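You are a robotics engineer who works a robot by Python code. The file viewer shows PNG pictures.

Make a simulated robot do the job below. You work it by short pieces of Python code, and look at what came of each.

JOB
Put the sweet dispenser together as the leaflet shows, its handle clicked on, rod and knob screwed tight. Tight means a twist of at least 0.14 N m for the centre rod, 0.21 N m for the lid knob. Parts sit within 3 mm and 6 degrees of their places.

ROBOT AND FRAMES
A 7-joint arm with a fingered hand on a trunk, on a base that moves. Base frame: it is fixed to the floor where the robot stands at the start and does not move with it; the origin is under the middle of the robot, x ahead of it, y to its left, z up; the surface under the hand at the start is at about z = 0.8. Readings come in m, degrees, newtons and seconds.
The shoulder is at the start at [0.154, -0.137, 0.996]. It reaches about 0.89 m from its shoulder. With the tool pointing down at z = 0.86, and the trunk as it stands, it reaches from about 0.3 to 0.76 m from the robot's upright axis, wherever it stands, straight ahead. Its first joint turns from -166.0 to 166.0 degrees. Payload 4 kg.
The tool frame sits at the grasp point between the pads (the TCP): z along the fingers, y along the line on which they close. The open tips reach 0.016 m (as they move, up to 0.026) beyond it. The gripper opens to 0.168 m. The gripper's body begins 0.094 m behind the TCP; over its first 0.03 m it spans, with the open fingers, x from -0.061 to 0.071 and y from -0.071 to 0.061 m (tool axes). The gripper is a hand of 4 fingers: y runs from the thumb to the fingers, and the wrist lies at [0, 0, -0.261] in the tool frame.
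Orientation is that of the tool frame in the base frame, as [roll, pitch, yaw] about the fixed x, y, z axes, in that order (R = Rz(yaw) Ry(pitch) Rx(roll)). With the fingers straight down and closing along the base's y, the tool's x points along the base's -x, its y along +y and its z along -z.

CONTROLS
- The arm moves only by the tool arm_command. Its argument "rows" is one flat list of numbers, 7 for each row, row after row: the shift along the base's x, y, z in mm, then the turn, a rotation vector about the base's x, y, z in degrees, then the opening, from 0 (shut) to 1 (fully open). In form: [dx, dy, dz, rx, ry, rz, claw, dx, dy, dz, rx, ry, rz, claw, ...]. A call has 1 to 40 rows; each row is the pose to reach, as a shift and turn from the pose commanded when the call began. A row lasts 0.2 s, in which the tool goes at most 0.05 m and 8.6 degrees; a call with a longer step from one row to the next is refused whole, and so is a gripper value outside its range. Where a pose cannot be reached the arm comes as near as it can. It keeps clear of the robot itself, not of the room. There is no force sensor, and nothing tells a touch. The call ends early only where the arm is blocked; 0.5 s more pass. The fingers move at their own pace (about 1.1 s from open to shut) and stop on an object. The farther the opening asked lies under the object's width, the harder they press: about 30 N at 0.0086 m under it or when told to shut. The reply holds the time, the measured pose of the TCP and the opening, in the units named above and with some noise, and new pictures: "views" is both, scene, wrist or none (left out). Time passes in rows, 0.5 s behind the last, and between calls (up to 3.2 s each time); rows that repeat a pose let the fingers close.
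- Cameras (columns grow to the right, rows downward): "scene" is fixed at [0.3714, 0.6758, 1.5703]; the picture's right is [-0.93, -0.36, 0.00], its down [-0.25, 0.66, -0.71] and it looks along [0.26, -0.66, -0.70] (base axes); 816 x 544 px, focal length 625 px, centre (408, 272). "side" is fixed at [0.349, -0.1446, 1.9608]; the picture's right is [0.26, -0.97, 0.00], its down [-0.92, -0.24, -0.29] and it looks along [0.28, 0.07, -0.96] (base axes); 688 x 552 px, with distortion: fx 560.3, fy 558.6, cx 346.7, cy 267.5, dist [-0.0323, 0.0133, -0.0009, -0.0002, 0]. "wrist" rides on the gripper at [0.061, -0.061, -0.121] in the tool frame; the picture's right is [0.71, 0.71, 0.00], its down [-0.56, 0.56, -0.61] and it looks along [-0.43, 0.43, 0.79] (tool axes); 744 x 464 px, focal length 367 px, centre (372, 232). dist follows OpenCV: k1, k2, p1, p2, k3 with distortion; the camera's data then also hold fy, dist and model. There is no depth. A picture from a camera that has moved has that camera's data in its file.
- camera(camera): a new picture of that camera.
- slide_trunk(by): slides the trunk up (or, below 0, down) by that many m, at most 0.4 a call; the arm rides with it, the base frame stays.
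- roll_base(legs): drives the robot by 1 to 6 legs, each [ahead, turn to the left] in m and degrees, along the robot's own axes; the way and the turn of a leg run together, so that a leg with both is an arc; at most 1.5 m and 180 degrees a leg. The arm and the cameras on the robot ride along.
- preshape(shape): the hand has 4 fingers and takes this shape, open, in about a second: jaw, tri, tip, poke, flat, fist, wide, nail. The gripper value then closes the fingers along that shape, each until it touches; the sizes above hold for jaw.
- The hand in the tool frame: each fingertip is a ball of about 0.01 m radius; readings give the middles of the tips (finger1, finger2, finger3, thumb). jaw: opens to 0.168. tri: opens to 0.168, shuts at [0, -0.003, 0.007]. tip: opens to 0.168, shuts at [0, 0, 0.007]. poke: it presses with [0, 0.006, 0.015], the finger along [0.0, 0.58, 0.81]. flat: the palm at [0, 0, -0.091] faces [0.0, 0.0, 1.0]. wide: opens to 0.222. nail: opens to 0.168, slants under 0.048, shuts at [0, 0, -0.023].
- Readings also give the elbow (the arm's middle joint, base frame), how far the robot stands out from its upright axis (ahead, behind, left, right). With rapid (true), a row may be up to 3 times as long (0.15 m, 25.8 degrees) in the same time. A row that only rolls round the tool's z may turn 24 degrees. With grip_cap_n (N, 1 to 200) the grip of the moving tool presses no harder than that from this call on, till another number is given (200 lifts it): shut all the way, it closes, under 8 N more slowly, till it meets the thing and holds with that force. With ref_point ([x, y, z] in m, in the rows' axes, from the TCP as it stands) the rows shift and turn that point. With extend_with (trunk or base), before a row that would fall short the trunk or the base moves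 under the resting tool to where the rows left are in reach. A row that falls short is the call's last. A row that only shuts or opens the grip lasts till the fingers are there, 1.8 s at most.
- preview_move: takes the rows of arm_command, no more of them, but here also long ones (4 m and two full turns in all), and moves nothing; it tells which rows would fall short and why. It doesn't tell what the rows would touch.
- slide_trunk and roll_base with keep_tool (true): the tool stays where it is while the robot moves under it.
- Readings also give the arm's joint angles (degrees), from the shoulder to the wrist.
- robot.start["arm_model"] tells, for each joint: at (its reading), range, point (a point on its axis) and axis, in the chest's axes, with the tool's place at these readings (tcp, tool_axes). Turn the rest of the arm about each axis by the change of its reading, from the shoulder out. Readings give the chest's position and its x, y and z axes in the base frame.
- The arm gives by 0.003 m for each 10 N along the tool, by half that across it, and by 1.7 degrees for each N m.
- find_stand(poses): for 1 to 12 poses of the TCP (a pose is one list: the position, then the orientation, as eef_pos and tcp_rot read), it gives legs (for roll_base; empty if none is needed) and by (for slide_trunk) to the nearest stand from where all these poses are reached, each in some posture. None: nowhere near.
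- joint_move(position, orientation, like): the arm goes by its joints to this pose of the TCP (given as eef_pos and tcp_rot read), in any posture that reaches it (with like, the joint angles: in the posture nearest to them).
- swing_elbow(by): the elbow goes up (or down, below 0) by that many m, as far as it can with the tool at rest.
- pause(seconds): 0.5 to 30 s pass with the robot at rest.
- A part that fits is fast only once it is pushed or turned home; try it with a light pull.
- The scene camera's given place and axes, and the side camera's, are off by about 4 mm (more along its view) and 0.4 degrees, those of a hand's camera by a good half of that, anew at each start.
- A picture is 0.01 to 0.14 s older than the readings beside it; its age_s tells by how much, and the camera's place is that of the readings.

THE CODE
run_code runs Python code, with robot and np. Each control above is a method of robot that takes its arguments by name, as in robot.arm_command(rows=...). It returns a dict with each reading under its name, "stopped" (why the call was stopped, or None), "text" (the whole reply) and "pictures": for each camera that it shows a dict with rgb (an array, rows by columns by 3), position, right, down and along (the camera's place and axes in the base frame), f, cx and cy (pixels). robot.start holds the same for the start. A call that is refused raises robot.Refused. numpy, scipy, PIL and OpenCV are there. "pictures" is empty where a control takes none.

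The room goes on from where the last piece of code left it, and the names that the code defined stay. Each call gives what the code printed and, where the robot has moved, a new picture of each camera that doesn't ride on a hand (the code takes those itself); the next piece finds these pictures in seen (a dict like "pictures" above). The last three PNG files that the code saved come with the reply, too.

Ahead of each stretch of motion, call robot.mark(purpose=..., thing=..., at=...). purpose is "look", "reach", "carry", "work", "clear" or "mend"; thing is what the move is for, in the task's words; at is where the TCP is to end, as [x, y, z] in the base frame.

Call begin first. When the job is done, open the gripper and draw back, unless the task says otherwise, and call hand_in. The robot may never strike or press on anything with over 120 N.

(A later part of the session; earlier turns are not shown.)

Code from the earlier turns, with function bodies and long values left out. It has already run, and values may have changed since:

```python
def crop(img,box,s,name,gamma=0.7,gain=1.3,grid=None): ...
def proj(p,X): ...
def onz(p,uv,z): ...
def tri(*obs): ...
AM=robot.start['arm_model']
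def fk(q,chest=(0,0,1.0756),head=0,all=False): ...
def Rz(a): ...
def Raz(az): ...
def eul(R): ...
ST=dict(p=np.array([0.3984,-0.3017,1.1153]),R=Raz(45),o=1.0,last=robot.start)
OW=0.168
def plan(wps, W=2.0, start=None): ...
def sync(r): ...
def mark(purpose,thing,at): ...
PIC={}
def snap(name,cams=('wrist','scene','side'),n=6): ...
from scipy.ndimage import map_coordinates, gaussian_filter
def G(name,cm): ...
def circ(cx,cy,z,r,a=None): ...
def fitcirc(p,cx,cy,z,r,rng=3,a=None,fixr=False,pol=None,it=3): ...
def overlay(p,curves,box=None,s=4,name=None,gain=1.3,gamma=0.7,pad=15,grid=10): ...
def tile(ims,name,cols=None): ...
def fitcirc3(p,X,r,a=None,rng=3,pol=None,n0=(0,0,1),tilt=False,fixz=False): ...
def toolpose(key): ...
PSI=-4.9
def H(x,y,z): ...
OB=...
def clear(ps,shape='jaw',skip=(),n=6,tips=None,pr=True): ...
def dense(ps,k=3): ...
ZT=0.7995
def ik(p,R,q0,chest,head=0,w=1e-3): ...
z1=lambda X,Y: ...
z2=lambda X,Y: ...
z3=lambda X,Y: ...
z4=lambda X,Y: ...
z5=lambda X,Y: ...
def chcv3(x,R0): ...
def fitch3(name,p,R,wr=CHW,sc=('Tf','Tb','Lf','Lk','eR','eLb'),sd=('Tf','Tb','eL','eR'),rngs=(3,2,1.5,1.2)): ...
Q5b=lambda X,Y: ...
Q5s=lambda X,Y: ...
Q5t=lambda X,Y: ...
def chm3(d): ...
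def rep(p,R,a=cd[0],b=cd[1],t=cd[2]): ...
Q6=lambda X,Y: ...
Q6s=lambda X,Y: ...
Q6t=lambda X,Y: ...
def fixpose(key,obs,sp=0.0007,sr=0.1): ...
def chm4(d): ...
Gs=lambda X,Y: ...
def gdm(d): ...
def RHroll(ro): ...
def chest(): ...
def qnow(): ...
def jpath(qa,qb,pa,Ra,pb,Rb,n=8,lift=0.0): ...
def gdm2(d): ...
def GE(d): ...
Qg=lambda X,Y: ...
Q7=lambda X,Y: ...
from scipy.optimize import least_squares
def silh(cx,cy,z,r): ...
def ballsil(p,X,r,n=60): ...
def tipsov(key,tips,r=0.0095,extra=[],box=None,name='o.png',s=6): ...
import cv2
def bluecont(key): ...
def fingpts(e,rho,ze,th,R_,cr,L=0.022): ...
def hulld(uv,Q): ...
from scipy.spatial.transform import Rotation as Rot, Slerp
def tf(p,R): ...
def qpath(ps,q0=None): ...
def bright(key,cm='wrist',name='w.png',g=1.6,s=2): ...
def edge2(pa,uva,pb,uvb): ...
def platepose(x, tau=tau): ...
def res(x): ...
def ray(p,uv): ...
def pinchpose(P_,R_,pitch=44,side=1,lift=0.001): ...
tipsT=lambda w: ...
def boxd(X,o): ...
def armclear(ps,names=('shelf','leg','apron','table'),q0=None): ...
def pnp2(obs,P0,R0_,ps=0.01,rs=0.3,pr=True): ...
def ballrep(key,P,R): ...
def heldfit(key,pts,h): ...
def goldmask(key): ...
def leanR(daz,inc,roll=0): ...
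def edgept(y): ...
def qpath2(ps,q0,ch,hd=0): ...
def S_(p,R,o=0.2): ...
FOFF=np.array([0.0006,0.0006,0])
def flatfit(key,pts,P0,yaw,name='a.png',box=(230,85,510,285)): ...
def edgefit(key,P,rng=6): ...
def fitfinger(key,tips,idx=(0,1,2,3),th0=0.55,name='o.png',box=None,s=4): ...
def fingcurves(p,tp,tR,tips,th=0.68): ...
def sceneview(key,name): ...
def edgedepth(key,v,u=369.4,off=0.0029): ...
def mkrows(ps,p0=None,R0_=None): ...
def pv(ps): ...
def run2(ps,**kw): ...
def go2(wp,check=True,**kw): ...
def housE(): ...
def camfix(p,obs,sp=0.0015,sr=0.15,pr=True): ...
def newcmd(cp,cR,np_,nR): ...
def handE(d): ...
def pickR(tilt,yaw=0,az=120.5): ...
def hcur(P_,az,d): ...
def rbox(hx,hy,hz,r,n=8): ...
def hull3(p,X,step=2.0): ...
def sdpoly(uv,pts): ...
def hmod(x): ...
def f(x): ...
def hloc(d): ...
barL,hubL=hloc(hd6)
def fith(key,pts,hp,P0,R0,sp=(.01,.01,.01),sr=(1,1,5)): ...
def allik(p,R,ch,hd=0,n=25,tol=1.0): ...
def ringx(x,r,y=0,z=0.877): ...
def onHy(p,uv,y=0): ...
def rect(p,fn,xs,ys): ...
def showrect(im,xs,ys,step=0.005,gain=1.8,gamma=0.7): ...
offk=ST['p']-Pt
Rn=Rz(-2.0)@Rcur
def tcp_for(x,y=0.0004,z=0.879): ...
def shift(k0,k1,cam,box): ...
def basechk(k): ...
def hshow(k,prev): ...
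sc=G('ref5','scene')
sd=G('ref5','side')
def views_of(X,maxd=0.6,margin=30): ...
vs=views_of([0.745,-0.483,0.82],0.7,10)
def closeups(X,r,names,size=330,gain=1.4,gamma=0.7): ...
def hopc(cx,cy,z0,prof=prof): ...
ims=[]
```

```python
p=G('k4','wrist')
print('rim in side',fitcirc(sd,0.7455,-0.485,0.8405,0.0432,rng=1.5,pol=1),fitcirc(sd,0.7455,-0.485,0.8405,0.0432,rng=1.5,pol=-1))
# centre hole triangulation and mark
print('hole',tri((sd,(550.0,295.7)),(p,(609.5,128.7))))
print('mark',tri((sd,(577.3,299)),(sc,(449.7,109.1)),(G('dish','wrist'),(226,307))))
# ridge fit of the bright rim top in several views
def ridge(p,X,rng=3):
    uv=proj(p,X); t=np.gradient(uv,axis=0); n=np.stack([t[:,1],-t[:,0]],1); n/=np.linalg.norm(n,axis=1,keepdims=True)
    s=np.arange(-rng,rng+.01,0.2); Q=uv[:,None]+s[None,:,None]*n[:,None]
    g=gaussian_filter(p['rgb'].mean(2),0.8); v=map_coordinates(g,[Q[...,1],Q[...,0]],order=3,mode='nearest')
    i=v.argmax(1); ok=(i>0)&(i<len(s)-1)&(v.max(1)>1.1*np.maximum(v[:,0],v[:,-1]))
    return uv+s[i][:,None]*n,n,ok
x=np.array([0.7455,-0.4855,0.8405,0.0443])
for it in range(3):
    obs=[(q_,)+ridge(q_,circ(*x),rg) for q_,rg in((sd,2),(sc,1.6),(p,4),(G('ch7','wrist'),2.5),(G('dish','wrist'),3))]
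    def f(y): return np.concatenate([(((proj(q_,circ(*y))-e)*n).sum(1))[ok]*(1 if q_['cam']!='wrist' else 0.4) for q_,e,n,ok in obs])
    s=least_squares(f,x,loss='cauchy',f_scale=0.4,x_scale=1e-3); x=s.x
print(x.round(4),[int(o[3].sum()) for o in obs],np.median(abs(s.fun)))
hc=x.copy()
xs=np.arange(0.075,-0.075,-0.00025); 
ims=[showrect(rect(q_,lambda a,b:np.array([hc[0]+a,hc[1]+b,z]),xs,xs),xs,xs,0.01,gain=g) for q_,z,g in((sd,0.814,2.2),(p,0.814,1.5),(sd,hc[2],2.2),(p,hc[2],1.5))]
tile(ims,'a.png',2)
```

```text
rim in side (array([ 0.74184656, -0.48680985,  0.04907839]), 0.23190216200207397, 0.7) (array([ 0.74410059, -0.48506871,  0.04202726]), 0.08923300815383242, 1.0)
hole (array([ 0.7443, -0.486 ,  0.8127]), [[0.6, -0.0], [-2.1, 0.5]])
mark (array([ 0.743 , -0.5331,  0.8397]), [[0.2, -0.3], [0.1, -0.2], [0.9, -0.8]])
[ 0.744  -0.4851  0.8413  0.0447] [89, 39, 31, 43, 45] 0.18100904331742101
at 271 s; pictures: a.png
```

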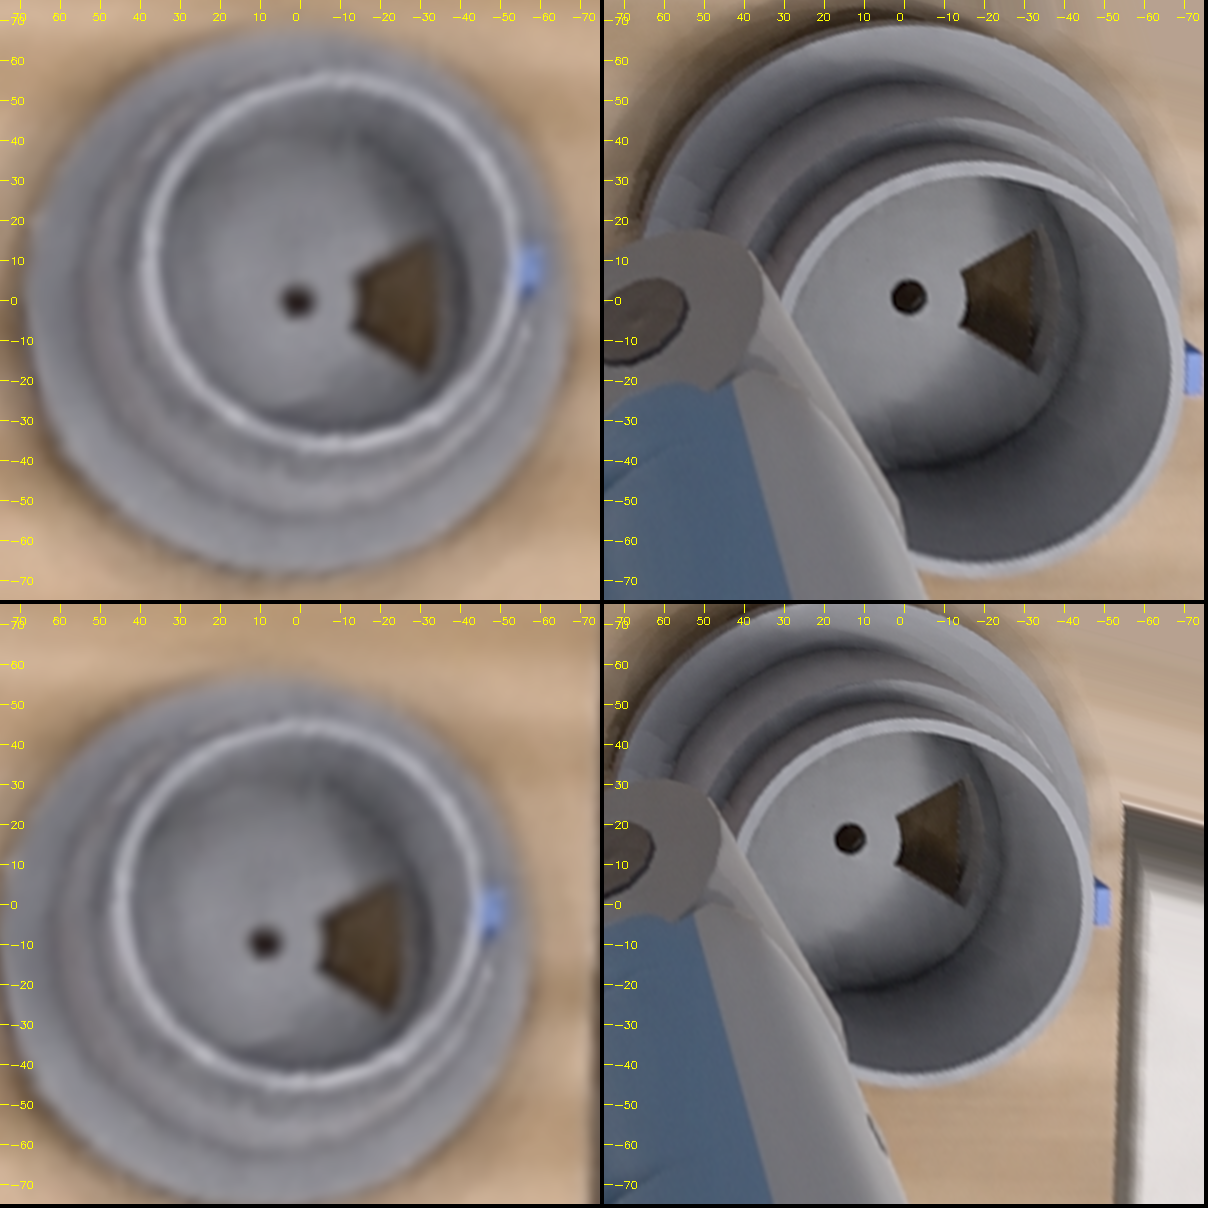

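```python
ims=[]
for nm,side_ in (('ch8',1),('ch7',1),('sign5',-1),('dish3',-1),('sign4',-1)):
    q_=G(nm,'wrist'); x=np.array(hc[:3])
    for rg in(6,3,2):
        e,n,ok=ridge(q_,circ(x[0],x[1],x[2],0.0445),rg)
        f=lambda y:np.r_[(((proj(q_,circ(y[0],y[1],y[2],0.0445))-e)*n).sum(1))[ok],(y-hc[:3])/0.004]
        x=least_squares(f,x,loss='cauchy',f_scale=0.4,x_scale=1e-3).x
    v=x-q_['position']; v[2]=0; d=np.linalg.norm(v); v/=d; l=np.array([-v[1],v[0],0])*side_
    a=np.arcsin(0.052/d); l=l*np.cos(a)-v*np.sin(a)
    zs=np.arange(0.050,-0.005,-0.000125); rs=np.arange(0.035,0.075,0.000125)
    im=showrect(rect(q_,lambda z,r_:x+l*r_+[0,0,z-0.042],zs,rs),zs,rs,0.005,gain=1.4); ims.append(im)
    im=showrect(rect(q_,lambda z,r_:x-v*r_+[0,0,z-0.042],zs,rs),zs,rs,0.005,gain=1.4); ims.append(im)
    print(nm,(x-hc[:3]).round(4),ok.sum())
tile(ims[:8],'a.png',4)
```

```text
ch8 [-0.0003 -0.0027  0.0006] 31
ch7 [-0.0018  0.      0.0007] 45
sign5 [-0.0003  0.0001 -0.001 ] 20
dish3 [ 0.0002 -0.0002  0.0002] 12
sign4 [-0.      0.     -0.0001] 15
at 271 s; pictures: a.png
```

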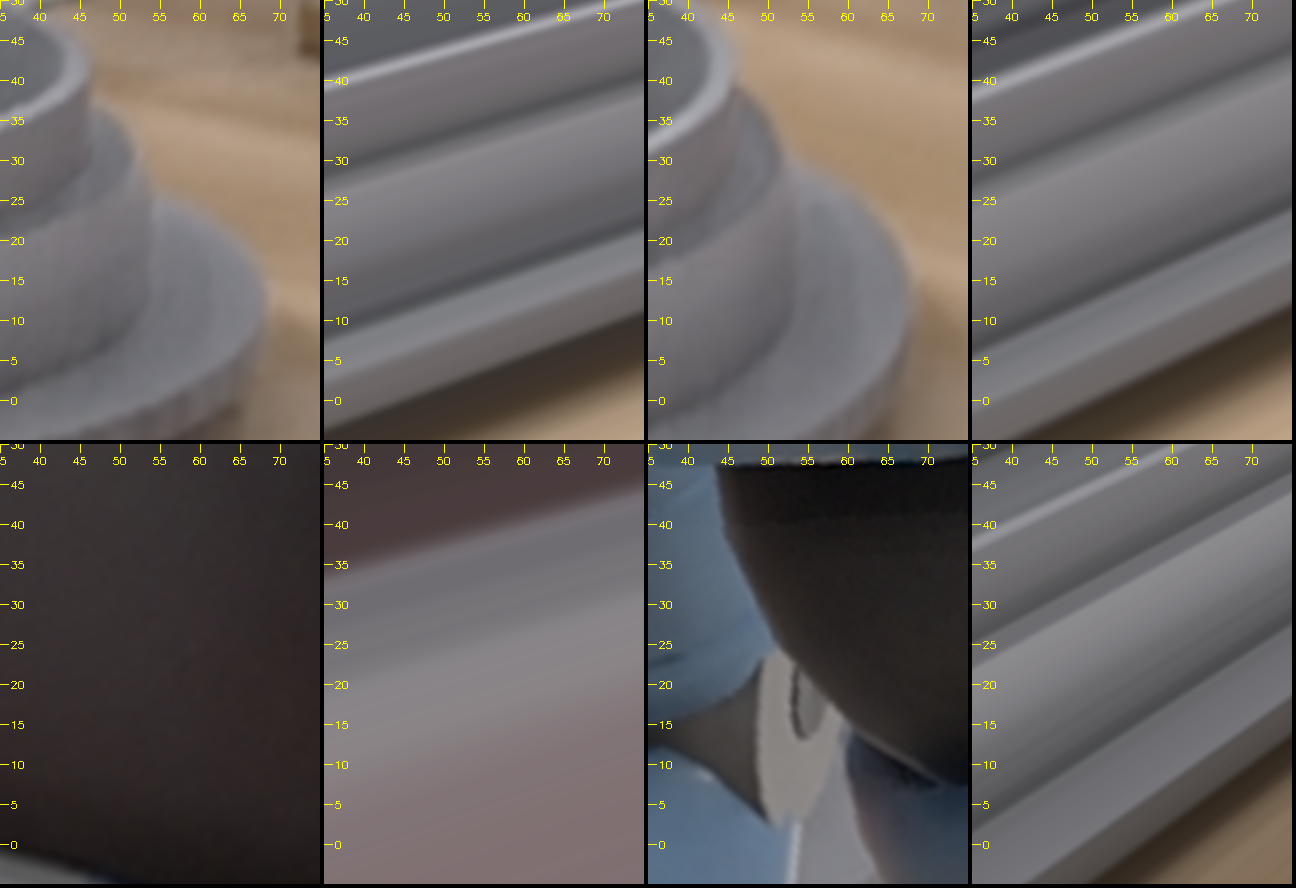

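```python
print(np.round(AM['point'],3),np.round(AM['axis'],2),AM['at'],AM['tcp'])
J=fk([0,0,90,2,0,88,0],np.array([0,0,1.074]),0,all=True); print(np.round(J[0],3),np.round(J[2],3))
for z in(0.83,0.86,0.93):
  for cz in(1.074,1.105):
    out=[]
    for t in(0,10,20,30):
        R_=Rot.from_rotvec([0,-np.radians(t),0]).as_matrix()@Raz(0)
        q,e=ik(np.array([1.0,0,z]),R_,np.array([0,0,75,15,0,80,-45.]),np.array([0,0,cz]))
        lo,hi=0.6,1.0
        for k in range(7):
            m=(lo+hi)/2; q,e=ik(np.array([m,0,z]),R_,np.array([0,0,70,25,0,80,-45.]),np.array([0,0,cz]))
            if e<0.5: lo=m
            else: hi=m
        out.append(round(lo,3))
    print(z,cz,out)
for nm,P_ in(('hopper',[0.744,-0.485,0.831]),('orange',[0.900,-0.398,0.83]),('rod',[0.936,-0.505,0.93]),('knob',[0.925,-0.467,0.83]),('blue',[0.917,0.258,0.82])):
    try: print(nm,robot.find_stand(poses=[list(P_)+[float(v) for v in eul(Raz(0))]])['text'][:300])
    except Exception as e: print(nm,e)
```

```text
[[ 0.06   0.    -0.16 ]
 [ 0.154 -0.137 -0.08 ]
 [ 0.154 -0.137  0.   ]
 [ 0.163 -0.144  0.264]
 [ 0.327 -0.278  0.3  ]
 [ 0.398 -0.302  0.3  ]
 [ 0.398 -0.302  0.23 ]] [[ 0.    0.   -1.  ]
 [ 0.    0.   -1.  ]
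 [ 0.63  0.78  0.  ]
 [ 0.63  0.78  0.  ]
 [ 0.    0.   -1.  ]
 [ 0.32  0.95  0.  ]
 [ 0.   -0.   -1.  ]] [55.53, -16.37, -5.18, 95.18, -20.72, 90.0, -108.44] [0.3984, -0.3017, 0.0397]
[0.776 0.    0.803] [[0.06  0.    0.914]
 [0.226 0.    0.994]
 [0.226 0.    1.074]
 [0.488 0.    1.038]
 [0.701 0.    1.067]
 [0.776 0.    1.064]
 [0.776 0.    0.994]]
0.83 1.074 [0.778, 0.825, 0.869, 0.909]
0.83 1.105 [0.778, 0.825, 0.866, 0.906]
0.86 1.074 [0.778, 0.822, 0.866, 0.909]
0.86 1.105 [0.778, 0.825, 0.869, 0.909]
0.93 1.074 [0.766, 0.812, 0.859, 0.903]
0.93 1.105 [0.772, 0.819, 0.863, 0.906]
hopper legs: [[0.0, -39.8], [0.5858, 0.0], [0.0, 39.8]]
by: 0.0
orange legs: [[0.0, -39.8], [0.5858, 0.0], [0.0, 9.8]]
by: 0.0
rod legs: None
by: None
knob legs: [[0.0, -39.8], [0.5858, 0.0], [0.0, 9.8]]
by: 0.0
blue legs: [[0.0, 8.1], [0.5303, 0.0], [0.0, -23.1]]
by: 0.0
at 271 s; pictures: scene, side
```

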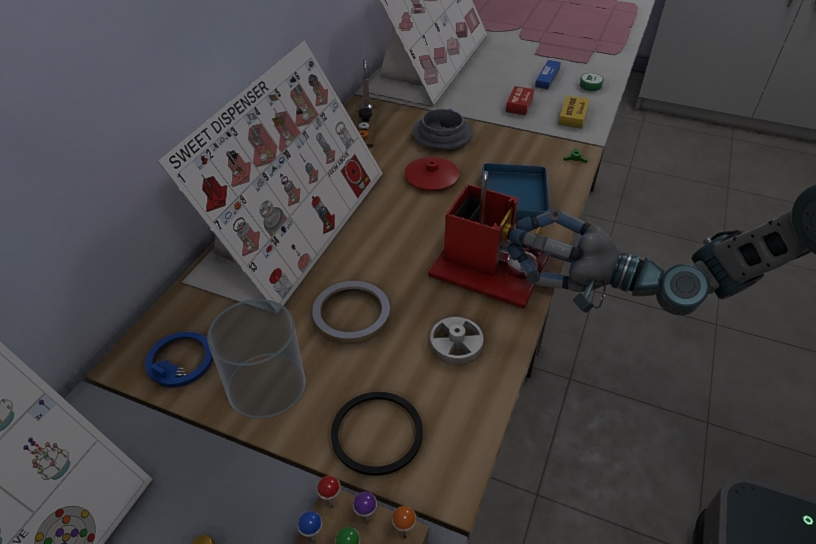

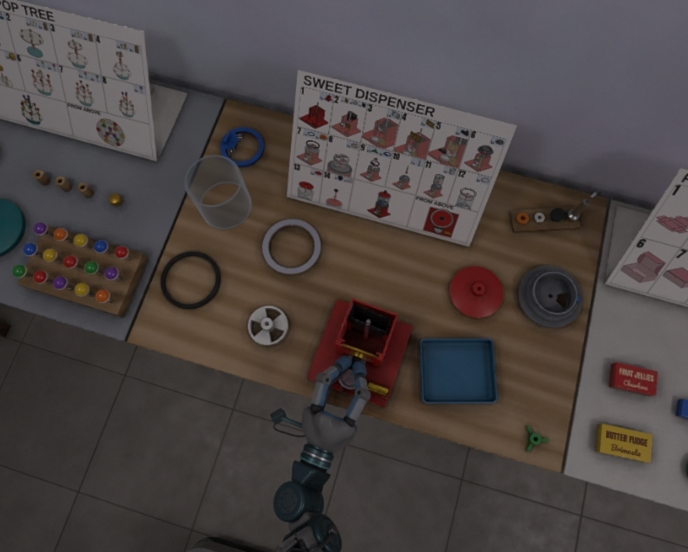

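```python
s4=G('k4','side'); c4=G('k4','scene')
xs=np.arange(0.52,0.0,-0.001); ys=np.arange(0.36,-0.36,-0.001)
a=showrect(rect(s4,lambda x,y:np.array([x,y,0.89]),xs,ys),xs,ys,0.05,gain=2.2)
tile([a,crop(c4['rgb'],(500,230,816,544),2,None,gamma=0.6,gain=2.0,grid=50)],'a.png')
print(OB['apron'],OB['table'])
for P_ in([0.96,-0.25,0.83],[0.98,-0.25,0.83],[1.0,-0.25,0.83],[1.03,-0.25,0.83],[1.0,-0.1,0.83],[1.03,0.0,0.83]):
    t=robot.find_stand(poses=[list(P_)+[float(v) for v in eul(Raz(0))]]); L=t['legs']
    if L: print(P_,L,round(-0.2895+L[1][0]*np.cos(np.radians(L[0][1]-0.4)),3),round(0.002+L[1][0]*np.sin(np.radians(L[0][1]-0.4)),3),t['by']) if len(L)>1 else print(P_,L,t['by'])
    else: print(P_,L)
```

```text
('box', array([ 0.72 , -0.1  ,  0.735]), array([[1., 0., 0.],
       [0., 1., 0.],
       [0., 0., 1.]]), array([0.28, 1.  , 0.04])) ('box', array([ 0.72538916, -0.00835566,  0.787     ]), array([[ 0.99964813,  0.02652589,  0.        ],
       [-0.02652589,  0.99964813, -0.        ],
       [-0.        ,  0.        ,  1.        ]]), array([0.315 , 1.5   , 0.0125]))
[0.96, -0.25, 0.83] [[0.0, -23.2], [0.5712, 0.0], [0.0, 23.2]] 0.234 -0.227 0.0
[0.98, -0.25, 0.83] [[0.0, -23.2], [0.5712, 0.0], [0.0, 23.2]] 0.234 -0.227 0.0
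[1.0, -0.25, 0.83] None
[1.03, -0.25, 0.83] None
[1.0, -0.1, 0.83] [[0.0, -8.1], [0.5303, 0.0], [0.0, -6.9]] 0.235 -0.076 0.0
[1.03, 0.0, 0.83] [[0.675, 0.0], [0.0, -15.0]] -0.29 0.002 -0.3
at 271 s; pictures: scene, side, a.png
```

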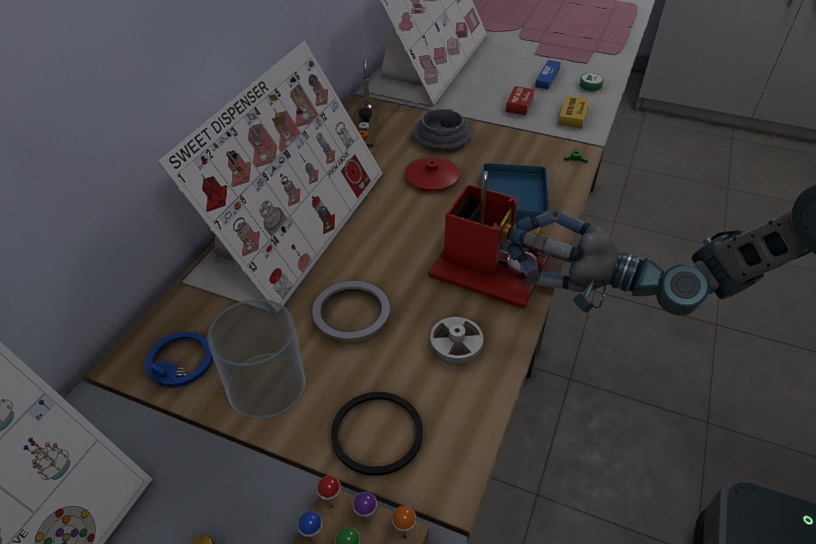

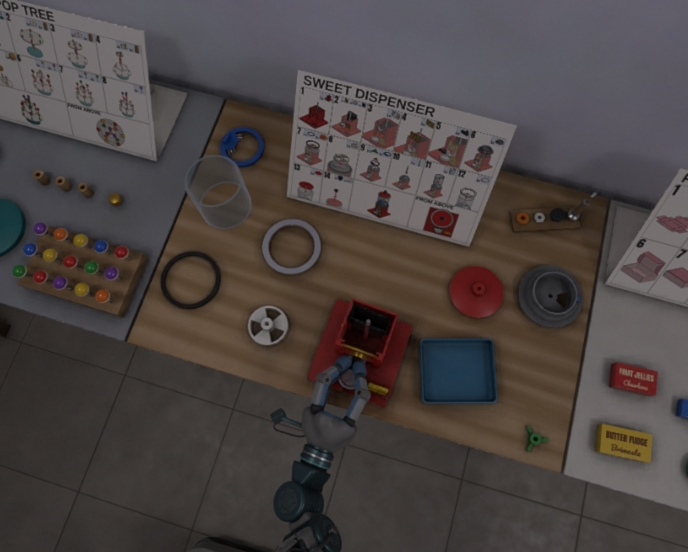

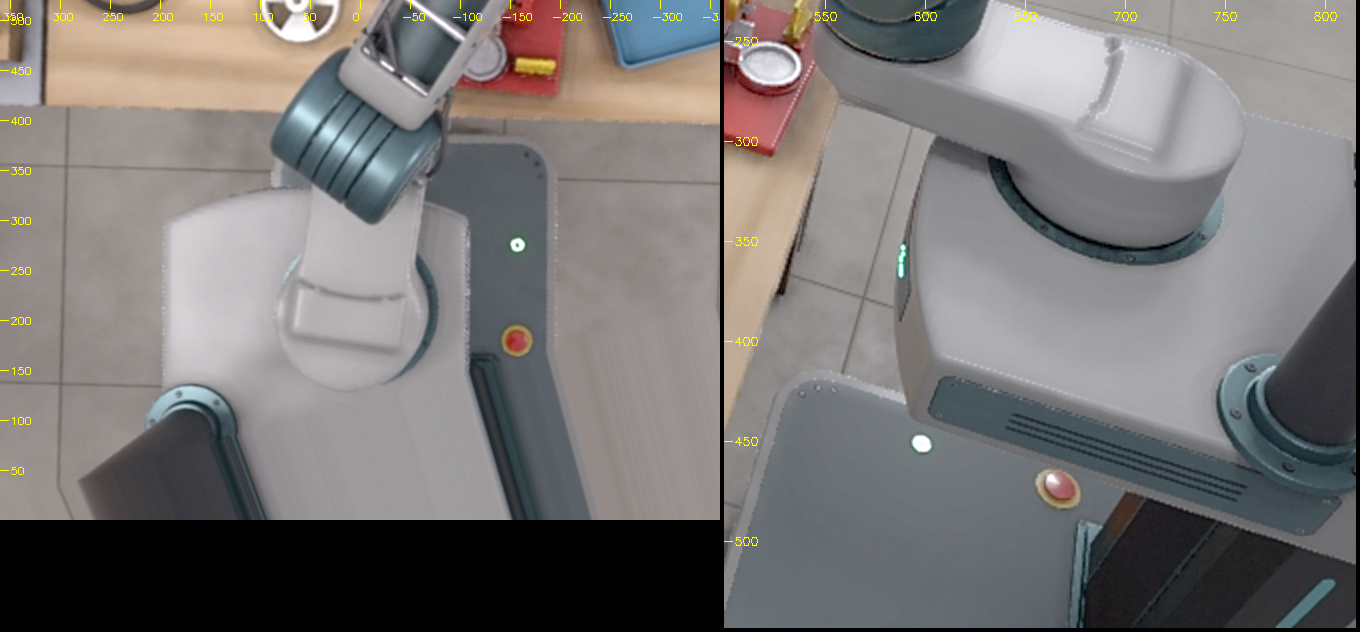

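```python
tile([crop(sc['rgb'],(570,135,620,205),8,None,gamma=0.6,gain=2.0,grid=10),crop(sc['rgb'],(505,300,565,390),6,None,gamma=0.6,gain=2.0,grid=10)],'a.png')
print(onz(sc,(590,191),0).round(3),onz(sc,(593,191),0).round(3),onz(sc,(529,376),0).round(3),onz(sc,(534,376),0).round(3))
print('table corners',onz(sc,(603,147),ZT).round(3),onz(sc,(472,533),ZT).round(3))
# base outline by triangulating its lamps and corner in k4
print('stop button',tri((s4,(329,539)),(c4,(667,474))),'lamp',tri((s4,(343.5,483.5)),(c4,(598,452))))
print(OB['leg'],OB['shelf'])
vs=views_of([0.46,-0.54,0.4],2.0,5); print(vs)
```

```text
[ 0.423 -1.502 -0.   ] [ 0.412 -1.507  0.   ] [ 0.443 -0.507  0.   ] [ 0.429 -0.512  0.   ]
table corners [ 0.397 -0.564  0.8  ] [0.418 0.353 0.8  ]
stop button (array([ 0.0774, -0.1655,  0.2489]), [[-0.1, 0.1], [-0.2, -0.1]]) lamp (array([ 0.2307, -0.1666,  0.2466]), [[0.1, -0.2], [0.2, 0.1]])
('box', array([0.482, 0.36 , 0.4  ]), array([[1., 0., 0.],
       [0., 1., 0.],
       [0., 0., 1.]]), array([0.024, 0.07 , 0.39 ])) ('box', array([ 0.76, -0.1 ,  0.35]), array([[1., 0., 0.],
       [0., 1., 0.],
       [0., 0., 1.]]), array([0.215, 0.45 , 0.012]))
[('k2', np.float64(0.673), array([734.,  49.]), 53), ('k3', np.float64(0.673), array([734.,  49.]), 53), ('k1', np.float64(0.701), array([711.,  37.]), 56), ('sign9', np.float64(0.727), array([382., 253.]), 52), ('sign5', np.float64(0.729), array([383., 178.]), 50), ('sign6', np.float64(0.729), array([382., 194.]), 50), ('sign7', np.float64(0.73), array([377., 218.]), 51), ('sign8', np.float64(0.733), array([378., 220.]), 51), ('sign4', np.float64(0.753), array([375., 171.]), 51), ('j2', np.float64(0.757), array([652.,  18.]), 55), ('f9', np.float64(0.76), array([ 76., 325.]), 29), ('j1', np.float64(0.797), array([634.,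  11.]), 57), ('k4', np.float64(0.798), array([515., 172.]), 55), ('j0', np.float64(0.81), array([628.,  23.]), 58), ('f0', np.float64(0.819), array([ 19., 200.]), 37), ('box4', np.float64(0.832), array([338., 228.]), 52), ('box5', np.float64(0.832), array([338., 227.]), 52), ('box3', np.float64(0.892), array([335., 210.]), 55), ('ch4', np.float64(0.943), array([276., 203.]), 54), ('h4', np.float64(0.962), array([ 73., 256.]), 35), ('ch3', np.float64(0.964), array([142., 132.]), 52), ('g8', np.float64(0.968), array([140., 324.]), 32), ('g7', np.float64(0.969), array([138., 326.]), 32), ('g6', np.float64(0.973), array([141., 324.]), 32), ('g9', np.float64(0.987), array([148., 314.]), 33), ('g10', np.float64(0.987), array([148., 314.]), 33), ('g0', np.float64(0.987), array([148., 314.]), 33), ('g3', np.float64(0.989), array([149., 311.]), 33), ('g1', np.float64(0.996), array([153., 309.]), 34), ('g2', np.float64(0.996), array([153., 309.]), 34), ('g4', np.float64(0.996), array([152., 307.]), 34), ('h2', np.float64(1.017), array([505., 310.]), 38), ('sign2', np.float64(1.073), array([189., 339.]), 30), ('sign3', np.float64(1.099), array([193., 328.]), 31), ('sign1', np.float64(1.117), array([203., 332.]), 32)]
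at 271 s; pictures: a.png
```

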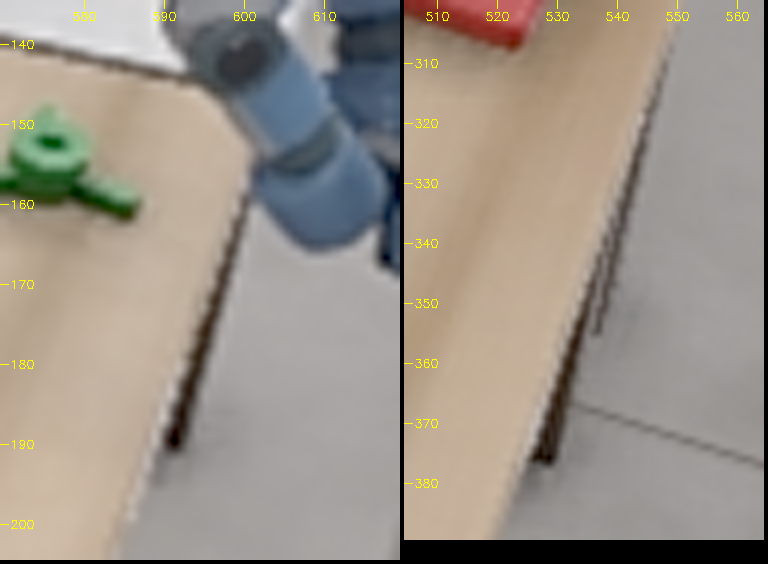

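```python
xs=np.arange(0.55,-0.15,-0.001); ys=np.arange(0.34,-0.34,-0.001)
tile([showrect(rect(q_,lambda x,y:np.array([x,y,0.247]),xs,ys),xs,ys,0.05,gain=2.2) for q_ in(s4,c4)],'a.png')
print(onz(sc,(536.5,355),0).round(3))
```

```text
[ 0.439 -0.594  0.   ]
at 271 s; pictures: a.png
```

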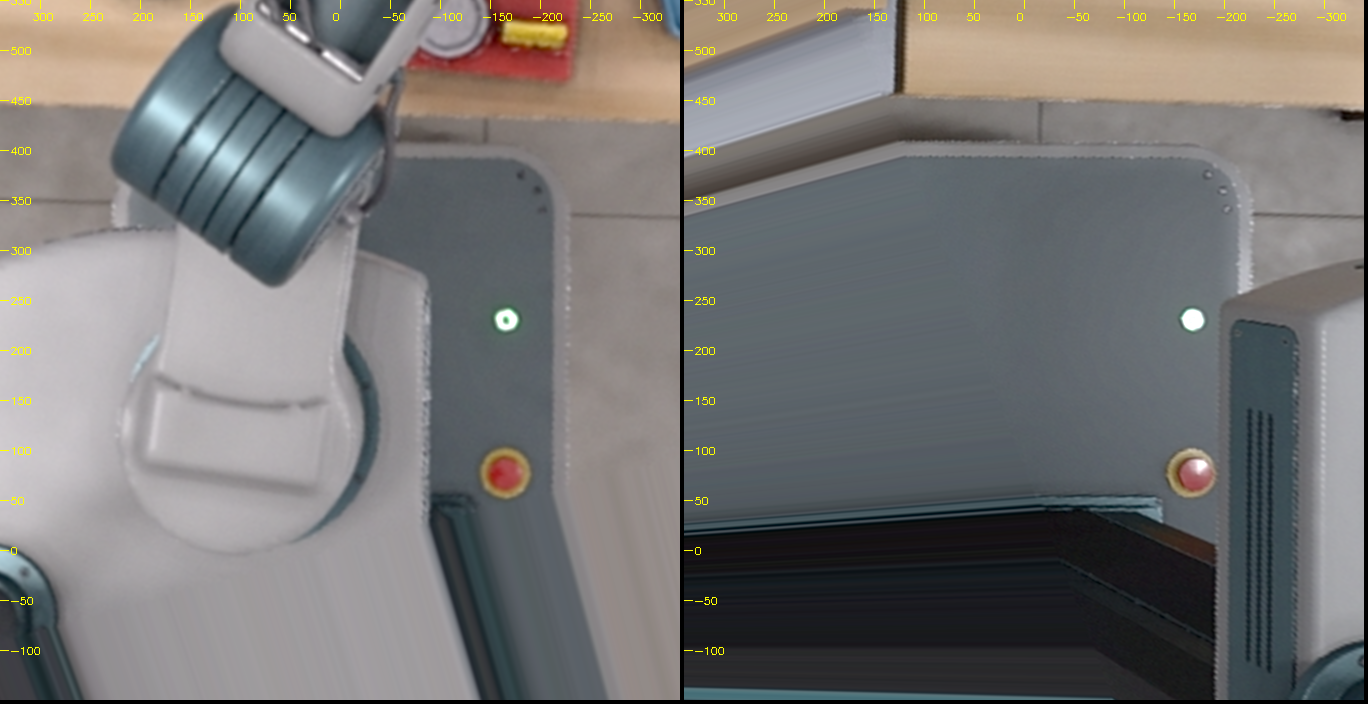

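```python
def arc(pose,d,t,n=12):
    x,y,h=pose; out=[]
    for k in range(n):
        hm=np.radians(h+t*(k+.5)/n); x+=d/n*np.cos(hm); y+=d/n*np.sin(hm); out.append((x,y,h+t*(k+1)/n))
    return out
def drive(pose,legs,n=24):
    out=[tuple(pose)]
    for d,t in legs: out+=arc(out[-1],d,t,n)
    return np.array(out)
LEGS=np.array([(x,y) for x in(0.435,0.475) for y in(-0.505,-0.525,-0.545,-0.59,-0.61,-0.63)]+[(x,y) for x in(0.456,0.5) for y in np.arange(0.29,0.44,0.02)])
def baseclear(path):
    best=9;bc=9
    for x,y,h in path:
        q=(LEGS-[x,y])@Rz(h)[:2,:2]; d=np.abs(q)-[0.255-0.07,0.232-0.07]
        best=min(best,(np.linalg.norm(np.maximum(d,0),axis=1)+np.minimum(d.max(1),0)-0.07).min())
        cc=np.array([(0.18,0),(0.17,0.08),(0.17,-0.08),(0.15,0.155),(0.15,-0.155),(-0.255,0.2),(-0.255,-0.2),(-0.05,0.267)])@Rz(h)[:2,:2].T+[x,y]
        bc=min(bc,(0.4105+0.0265*cc[:,1]-cc[:,0]).min())
    return round(best,3),round(bc,3)
def biarc(pose,goal,x0,fix=None):
    def f(v):
        e=drive(pose,[(v[0],v[1]),(v[2],v[3])])[-1]-goal; return np.r_[e[0]*1e3,e[1]*1e3,e[2]*10,(abs(v[0])-abs(v[2]))*10 if fix is None else fix(v)]
    v=least_squares(f,x0,x_scale=[.1,10,.1,10]).x; return [[round(float(v[0]),4),round(float(v[1]),1)],[round(float(v[2]),4),round(float(v[3]),1)]]
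def bpose(): return np.array(ST['last']['robot x, y, heading'],float)
RS=np.array([0.165,-0.365,-15.]); legs=biarc(bpose(),RS,[.3,-60,.3,45]); path=drive(bpose(),legs); print(bpose(),legs,baseclear(path))
hopC=np.array([0.7443,-0.4855,ZT]); azh=75
def ride(P_,R_,frm,to):
    dR=Rz(to[2]-frm[2]); return np.r_[to[:2],0]+dR@(np.array(P_)-np.r_[frm[:2],0]),dR@R_
pH,RH=ride(hopC+[-0.01,0,0.16],Raz(azh),RS,bpose()); print(pH)
print(np.array([ride(pH,RH,bpose(),b)[0] for b in path[::6]]).round(2))
pz=lambda a:Rot.from_rotvec([0,np.radians(-a),0]).as_matrix()
wpA=[(tcp_for(-0.0525,y=0.0002),Rn,0.0,0.1)]
wpB=[(tcp_for(-0.075,y=0.001,z=0.8795),Rn,0.028,0.25),(tcp_for(-0.125,y=0.003,z=0.886),Rn,0.03,0.8),(np.array([0.37,-0.06,0.935]),pz(50)@Raz(-50),0.06,1),(np.array([0.32,0.0,0.955]),pz(10)@Raz(20),0.10,1),(pH,RH,0.135,1)]
ps=plan(wpB,start=S_(wpA[0][0],Rn,0.028/OW)); print(len(ps),pv(ps)); print(qpath(ps)[::3].round(0))
clear([(p_-offk,R_,o_) for p_,R_,o_ in dense(ps)[3:]],n=5)
```

```text
[-0.2893  0.0021 -0.3   ] [[0.3078, -69.8], [0.3078, 55.1]] (np.float64(0.042), np.float64(0.052))
[0.29194336 0.03000863 0.9595    ]
[[ 0.29  0.03  0.96]
 [ 0.35 -0.16  0.96]
 [ 0.35 -0.35  0.96]
 [ 0.29 -0.54  0.96]
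 [ 0.17 -0.7   0.96]
 [ 0.33 -0.7   0.96]
 [ 0.48 -0.66  0.96]
 [ 0.62 -0.59  0.96]
 [ 0.73 -0.49  0.96]]
32 every row is in reach
fingertips at the last pose, as now bent (base frame): [[0.28, 0.019, 0.955], [0.281, 0.043, 0.956], [0.303, 0.042, 0.956], [0.304, 0.02, 0.955]]
[[ -45.   87.   78.   82.  -64.  -50.  -12.    0.]
 [ -54.  100.   77.   87.  -72.  -47.  -21.    0.]
 [ -58.  107.   58.  103.  -60.  -33.  -25.    0.]
 [ -60.  104.   39.  108.  -40.  -15.  -22.    0.]
 [ -61.   99.   29.  105.  -29.    7.  -28.    0.]
 [ -58.   94.   27.   98.  -27.   26.  -42.    0.]
 [ -57.   86.   27.   91.  -21.   44.  -58.    0.]
 [ -57.   78.   28.   84.   -9.   57.  -78.    0.]
 [ -56.   75.   29.   83.   -8.   62. -100.    0.]
 [ -56.   73.   29.   82.   -6.   66. -123.    0.]
 [ -56.   70.   29.   81.   -1.   70. -146.    0.]]
clear: sign 6.0(r0,f2), spout 9.5(r0,f3), plate 11.8(r0,f3), boss 12.2(r0,f3), dish 13.6(r0,f2)
at 271 s; pictures: scene, side
```

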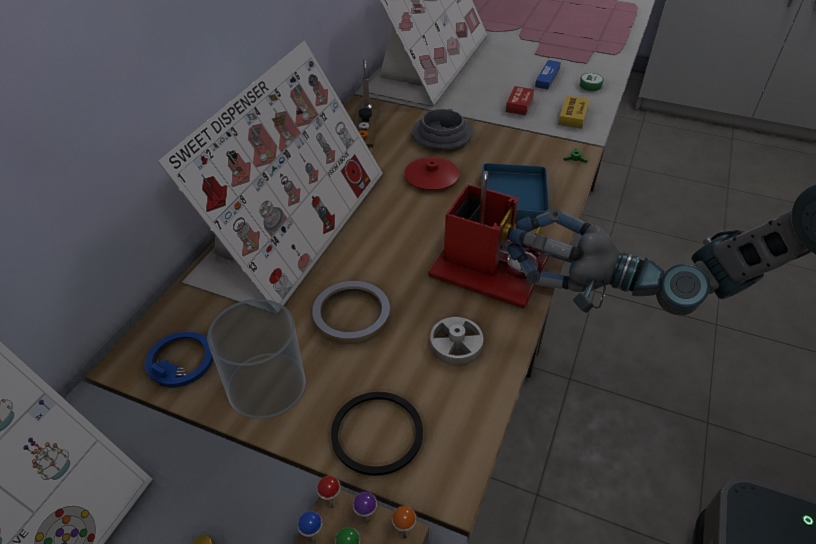

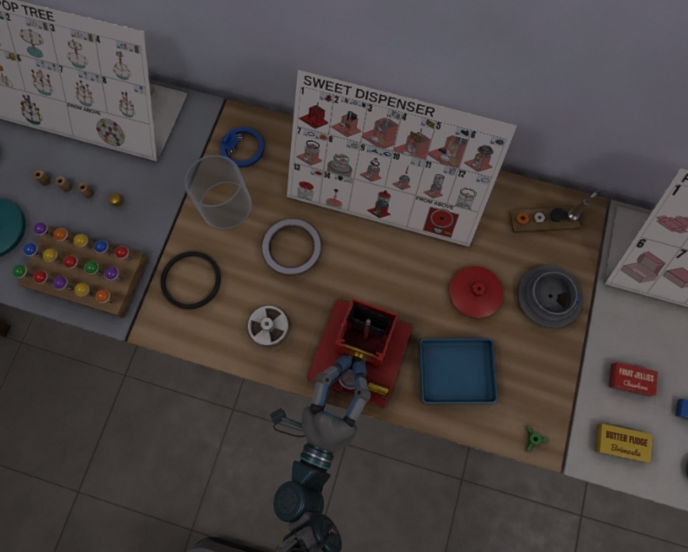

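```python
mark('clear','handle',tcp_for(-0.125,y=0.003,z=0.886))
p_=tcp_for(-0.0525,y=0.0002)
r=run2([(p_,Rn,0.0),(p_,Rn,0.028/OW),(p_,Rn,0.028/OW)])
ps=plan(wpB); r=run2(ps)
snap('k12',n=10); basechk('k12')
psc=G('k12','scene'); ps_=G('k12','side')
Rh=np.stack([np.array([0,0,1.]),Rz(PSI)[:,1],-Rz(PSI)[:,0]],1); Ph=H(-0.051,0,0.879)
ims=[]
for q_,bx,s_ in((ps_,(335,340,385,390),12),(psc,(490,210,540,260),12)):
    ims.append(crop(q_['rgb'],bx,s_,None,gain=1.8)); ims.append(overlay(q_,[hull3(q_,Ph+barL@Rh.T,1),hull3(q_,Ph+hubL@Rh.T,1)],box=bx,s=s_,gain=1.8))
tile(ims,'a.png',2)
```

```text
t 272.6 pos [0.4802, -0.118, 0.8767] open 0.0268 q [-44.7, 86.0, 77.7, 81.3, -63.1, -49.9, -11.5] err [-0.9  2.1 -0. ] 0.32
t 279.4 pos [0.2921, 0.0322, 0.959] open 0.1362 q [-55.2, 68.6, 28.8, 81.7, 0.2, 69.6, -148.8] err [ 0.2  2.2 -0.5] 0.3
base shift px scene [-0.02  0.  ] side [-0.   -0.02]
at 279 s; pictures: scene, side, a.png
```

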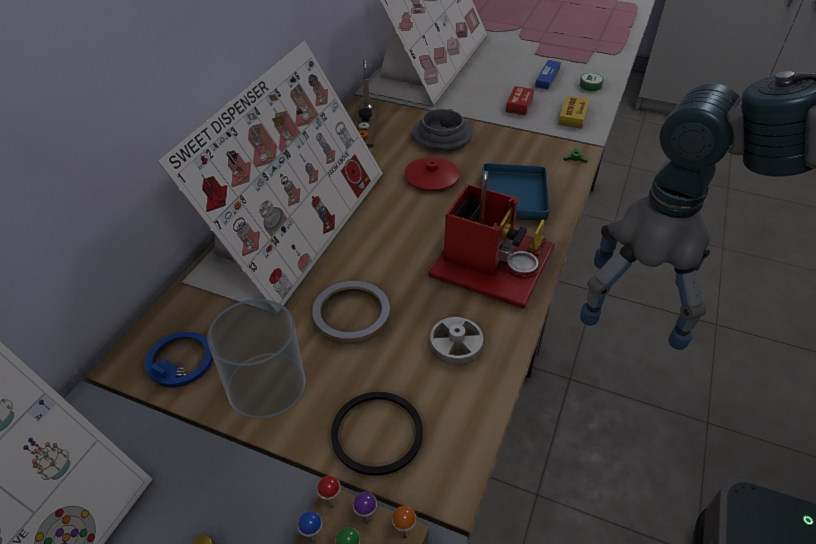

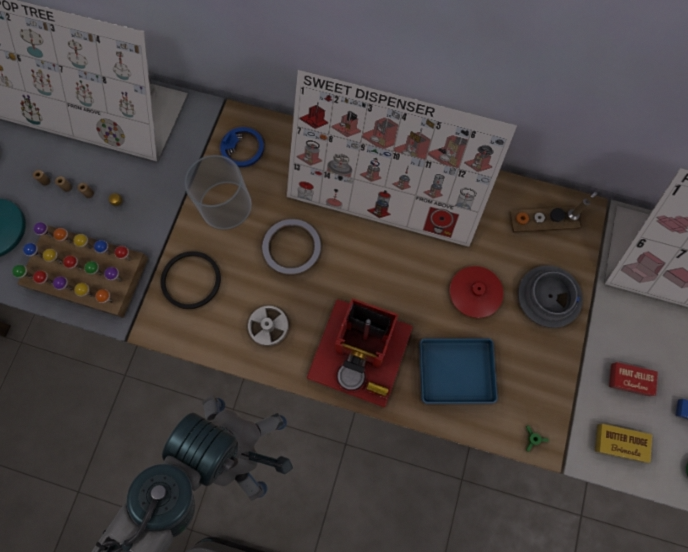

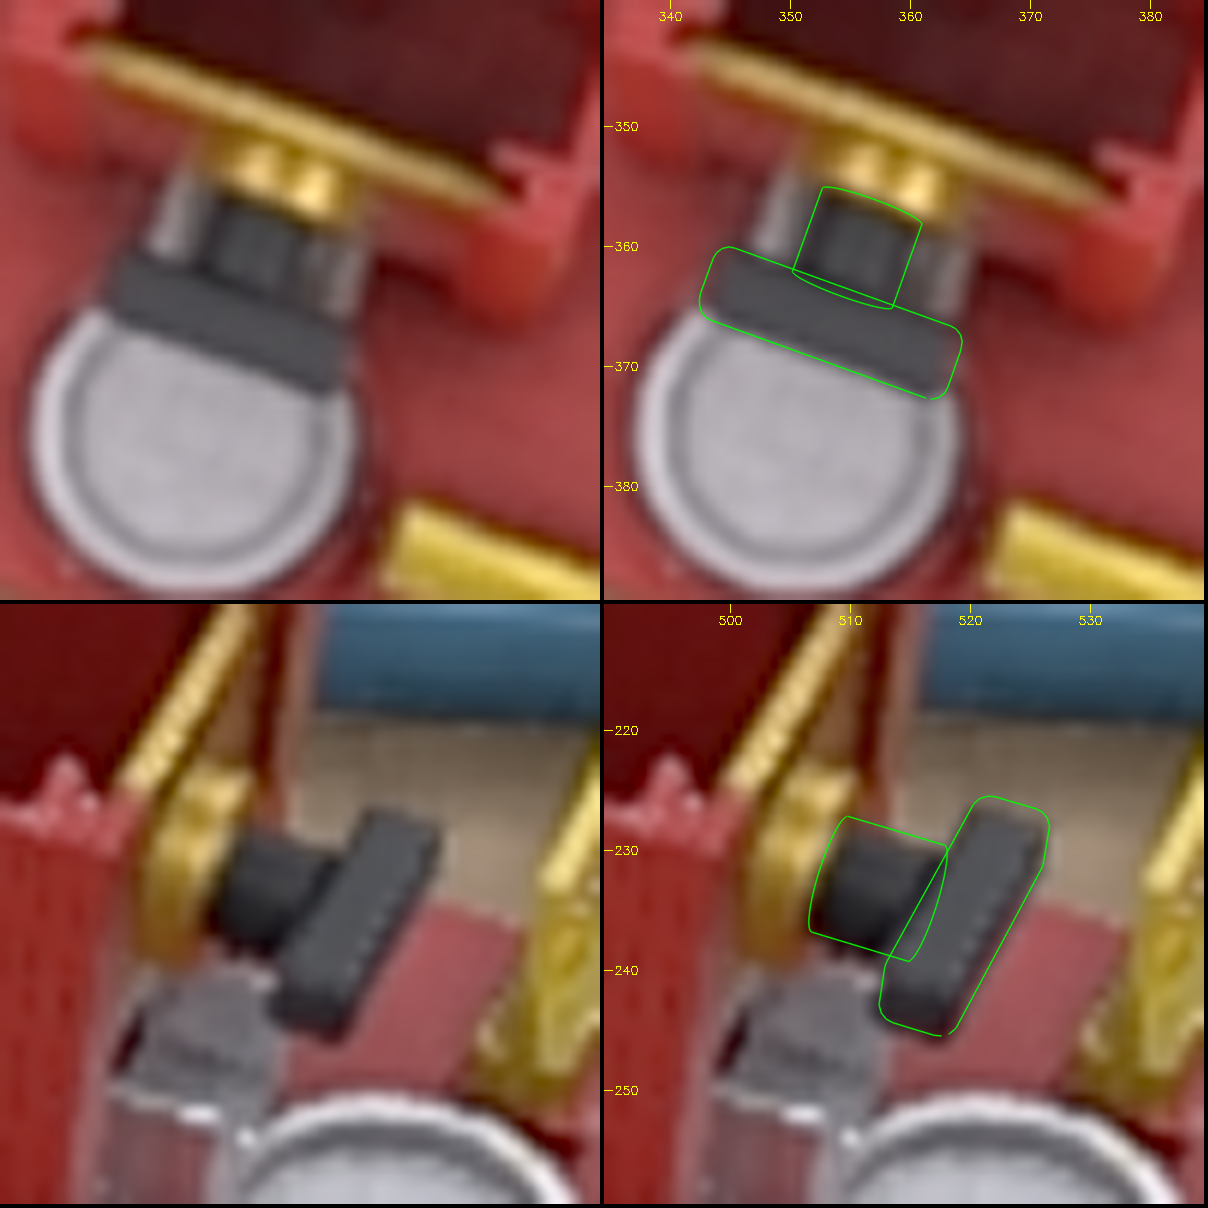

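```python
def roll(legs,**kw):
    r=robot.roll_base(legs=legs,**kw); o_=ST['o']; sync(r); ST['o']=o_
    print('t',r['clock'],r['stopped'],'base',r['robot x, y, heading'],'tcp',r['eef_pos'],r['tcp_rot'],'q',r['joint angles'],'open',r['opening']); return r
mark('reach','hopper',hopC+[0,0,0.032])
legs=biarc(bpose(),RS,[.3,-60,.3,45]); print(legs)
r=roll(legs)
snap('m1',n=6)
p=G('m1','wrist')
prof=[(0.068,0.008),(0.068,0.013),(0.054,0.013),(0.052,0.031),(0.046,0.031),(0.046,0.042),(0.043,0.042),(0.0045,0.013)]
overlay(p,hopc(hopC[0],hopC[1],ZT,prof),box=(0,0,744,464),s=1.8,name='a.png',grid=50)
```

```text
[[0.3079, -69.7], [0.3079, 55.1]]
t 285.7 None base [0.1644, -0.3688, -17.2] tcp [0.7294, -0.5095, 0.9602] [-179.9, -0.2, -151.7] q [-55.1, 68.5, 28.5, 82.0, 0.2, 69.4, -148.9] open 0.1362
at 286 s; pictures: scene, side, a.png
```

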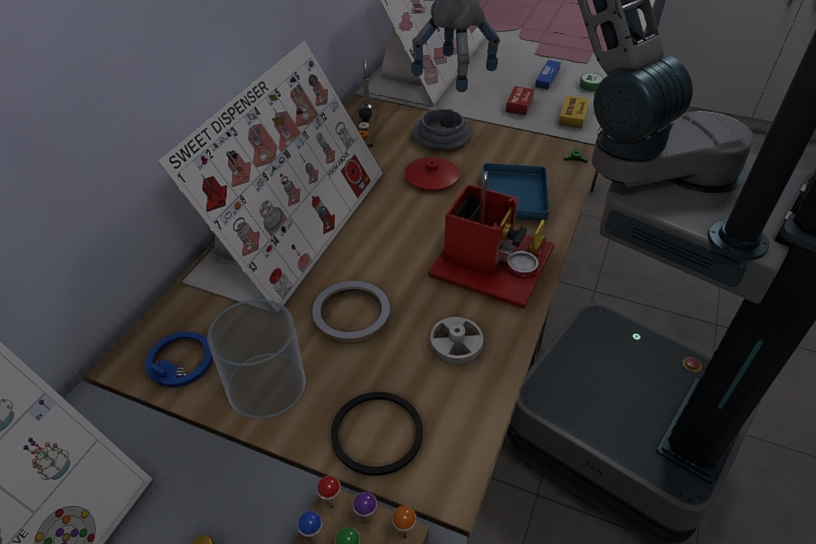

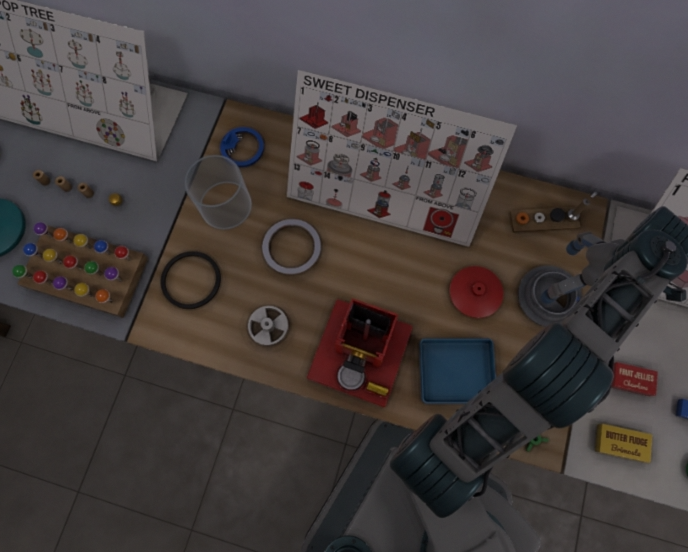

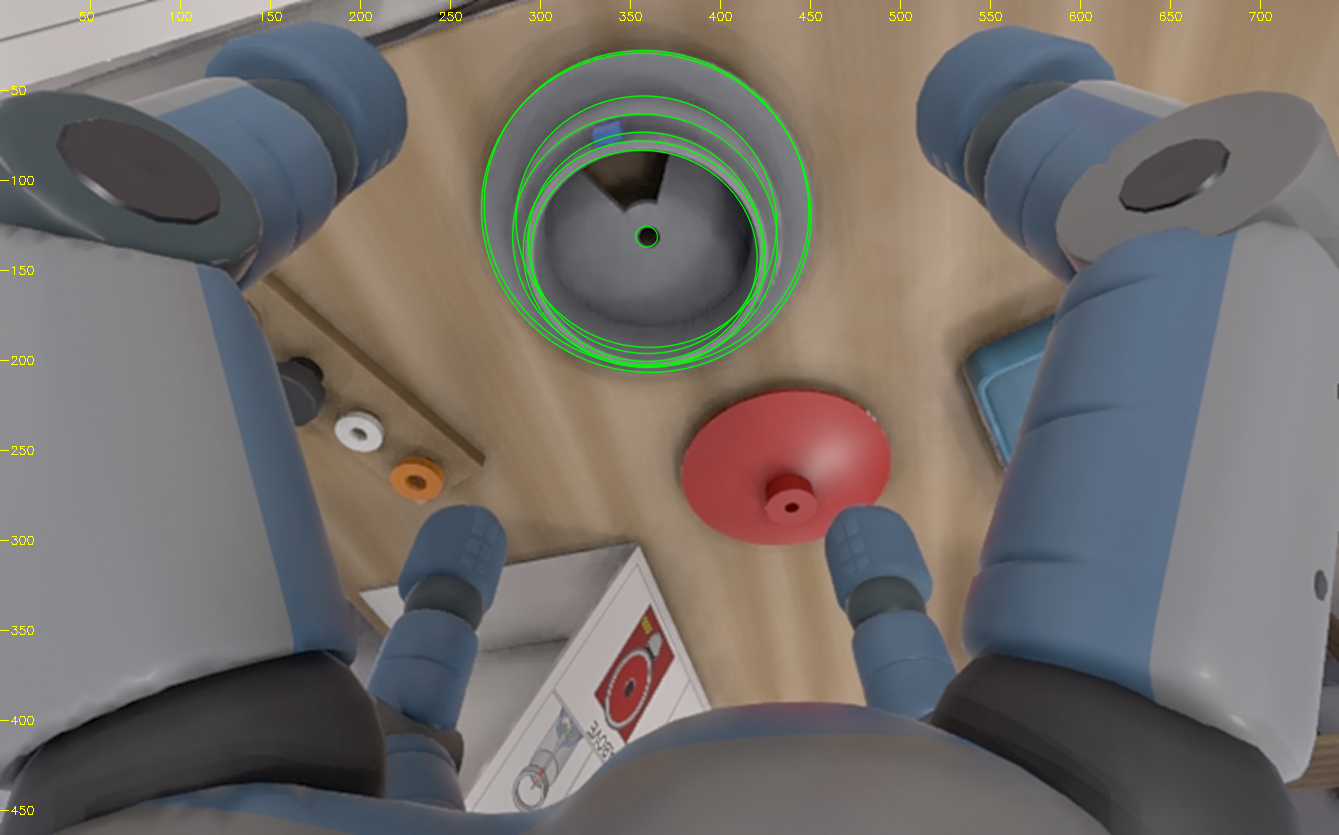

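```python
Pt,Rt=toolpose(('m1','wrist')); off=ST['p']-Pt; dRk=ST['R']@Rt.T; print(off,np.degrees(Rot.from_matrix(dRk).as_rotvec()))
xh,_,md,nn=fitcirc3(p,[hopC[0],hopC[1],ZT+0.042],0.043,pol=None,rng=2); print(xh,md,nn)
print(fitcirc(p,hopC[0],hopC[1],ZT+0.013,0.0045,rng=2), fitcirc(p,hopC[0],hopC[1],ZT+0.013,0.068,rng=2))
hopC=np.array([0.7443,-0.4855,ZT])
Rg=Raz(78); pg=hopC+[0,0,0.0315]-Rg@FOFF
wp=[(pg+off+[0,0,0.05],Rg,0.128,0.9),(pg+off+[0,0,0.012],Rg,0.124,0.5),(pg+off,Rg,0.124,0.2)]
ps=plan(wp); clear(dense(ps),skip=('hopper',),n=4); print(qpath(ps)[-1].round(0))
r=go2(wp)
snap('m2',('wrist',),4)
p=G('m2','wrist'); Pt,Rt=toolpose(('m2','wrist')); print(Pt-pg)
xh,_,md,nn=fitcirc3(p,[hopC[0],hopC[1],ZT+0.042],0.043,pol=None,rng=4); print(xh,md,nn,'in tool',(Rt.T@(xh[:3]-Pt)-FOFF).round(4))
overlay(p,hopc(hopC[0],hopC[1],ZT,prof),box=(0,0,744,464),s=1.8,name='a.png',grid=50)
```

```text
[ 0.00053063 -0.00118525 -0.00013949] [-0.13866281  0.15262853 -0.05002161]
[ 0.74334943 -0.48512372  0.8410042   0.00000009 -0.00000005] 0.06312494460861244 60
(array([ 0.74334645, -0.48505283,  0.0043854 ]), 0.048120886415124964, 1.0) (array([ 0.74331404, -0.48524674,  0.06844947]), 0.152241972653322, 1.0)
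clear: table 14.2(r23,f0), lid 26.6(r23,f1), apron 38.7(r23,f0), lidhub 50.5(r23,f1)
[ -58.   69.   42.   86.   -0.   51. -150.    0.]
t 287.8 pos [0.7455, -0.4864, 0.829] open 0.1243 q [-58.3, 68.9, 42.7, 86.2, -0.4, 51.1, -150.3] err [-0.2  0.5 -1.9] 0.3
[-0.00007848 -0.0008367  -0.0007182 ]
[ 0.74315103 -0.48632409  0.84180539 -0.0000007   0.00000043] 0.08553944115968404 60 in tool [ 0.0008  0.0006 -0.0115]
at 288 s; pictures: scene, side, a.png
```

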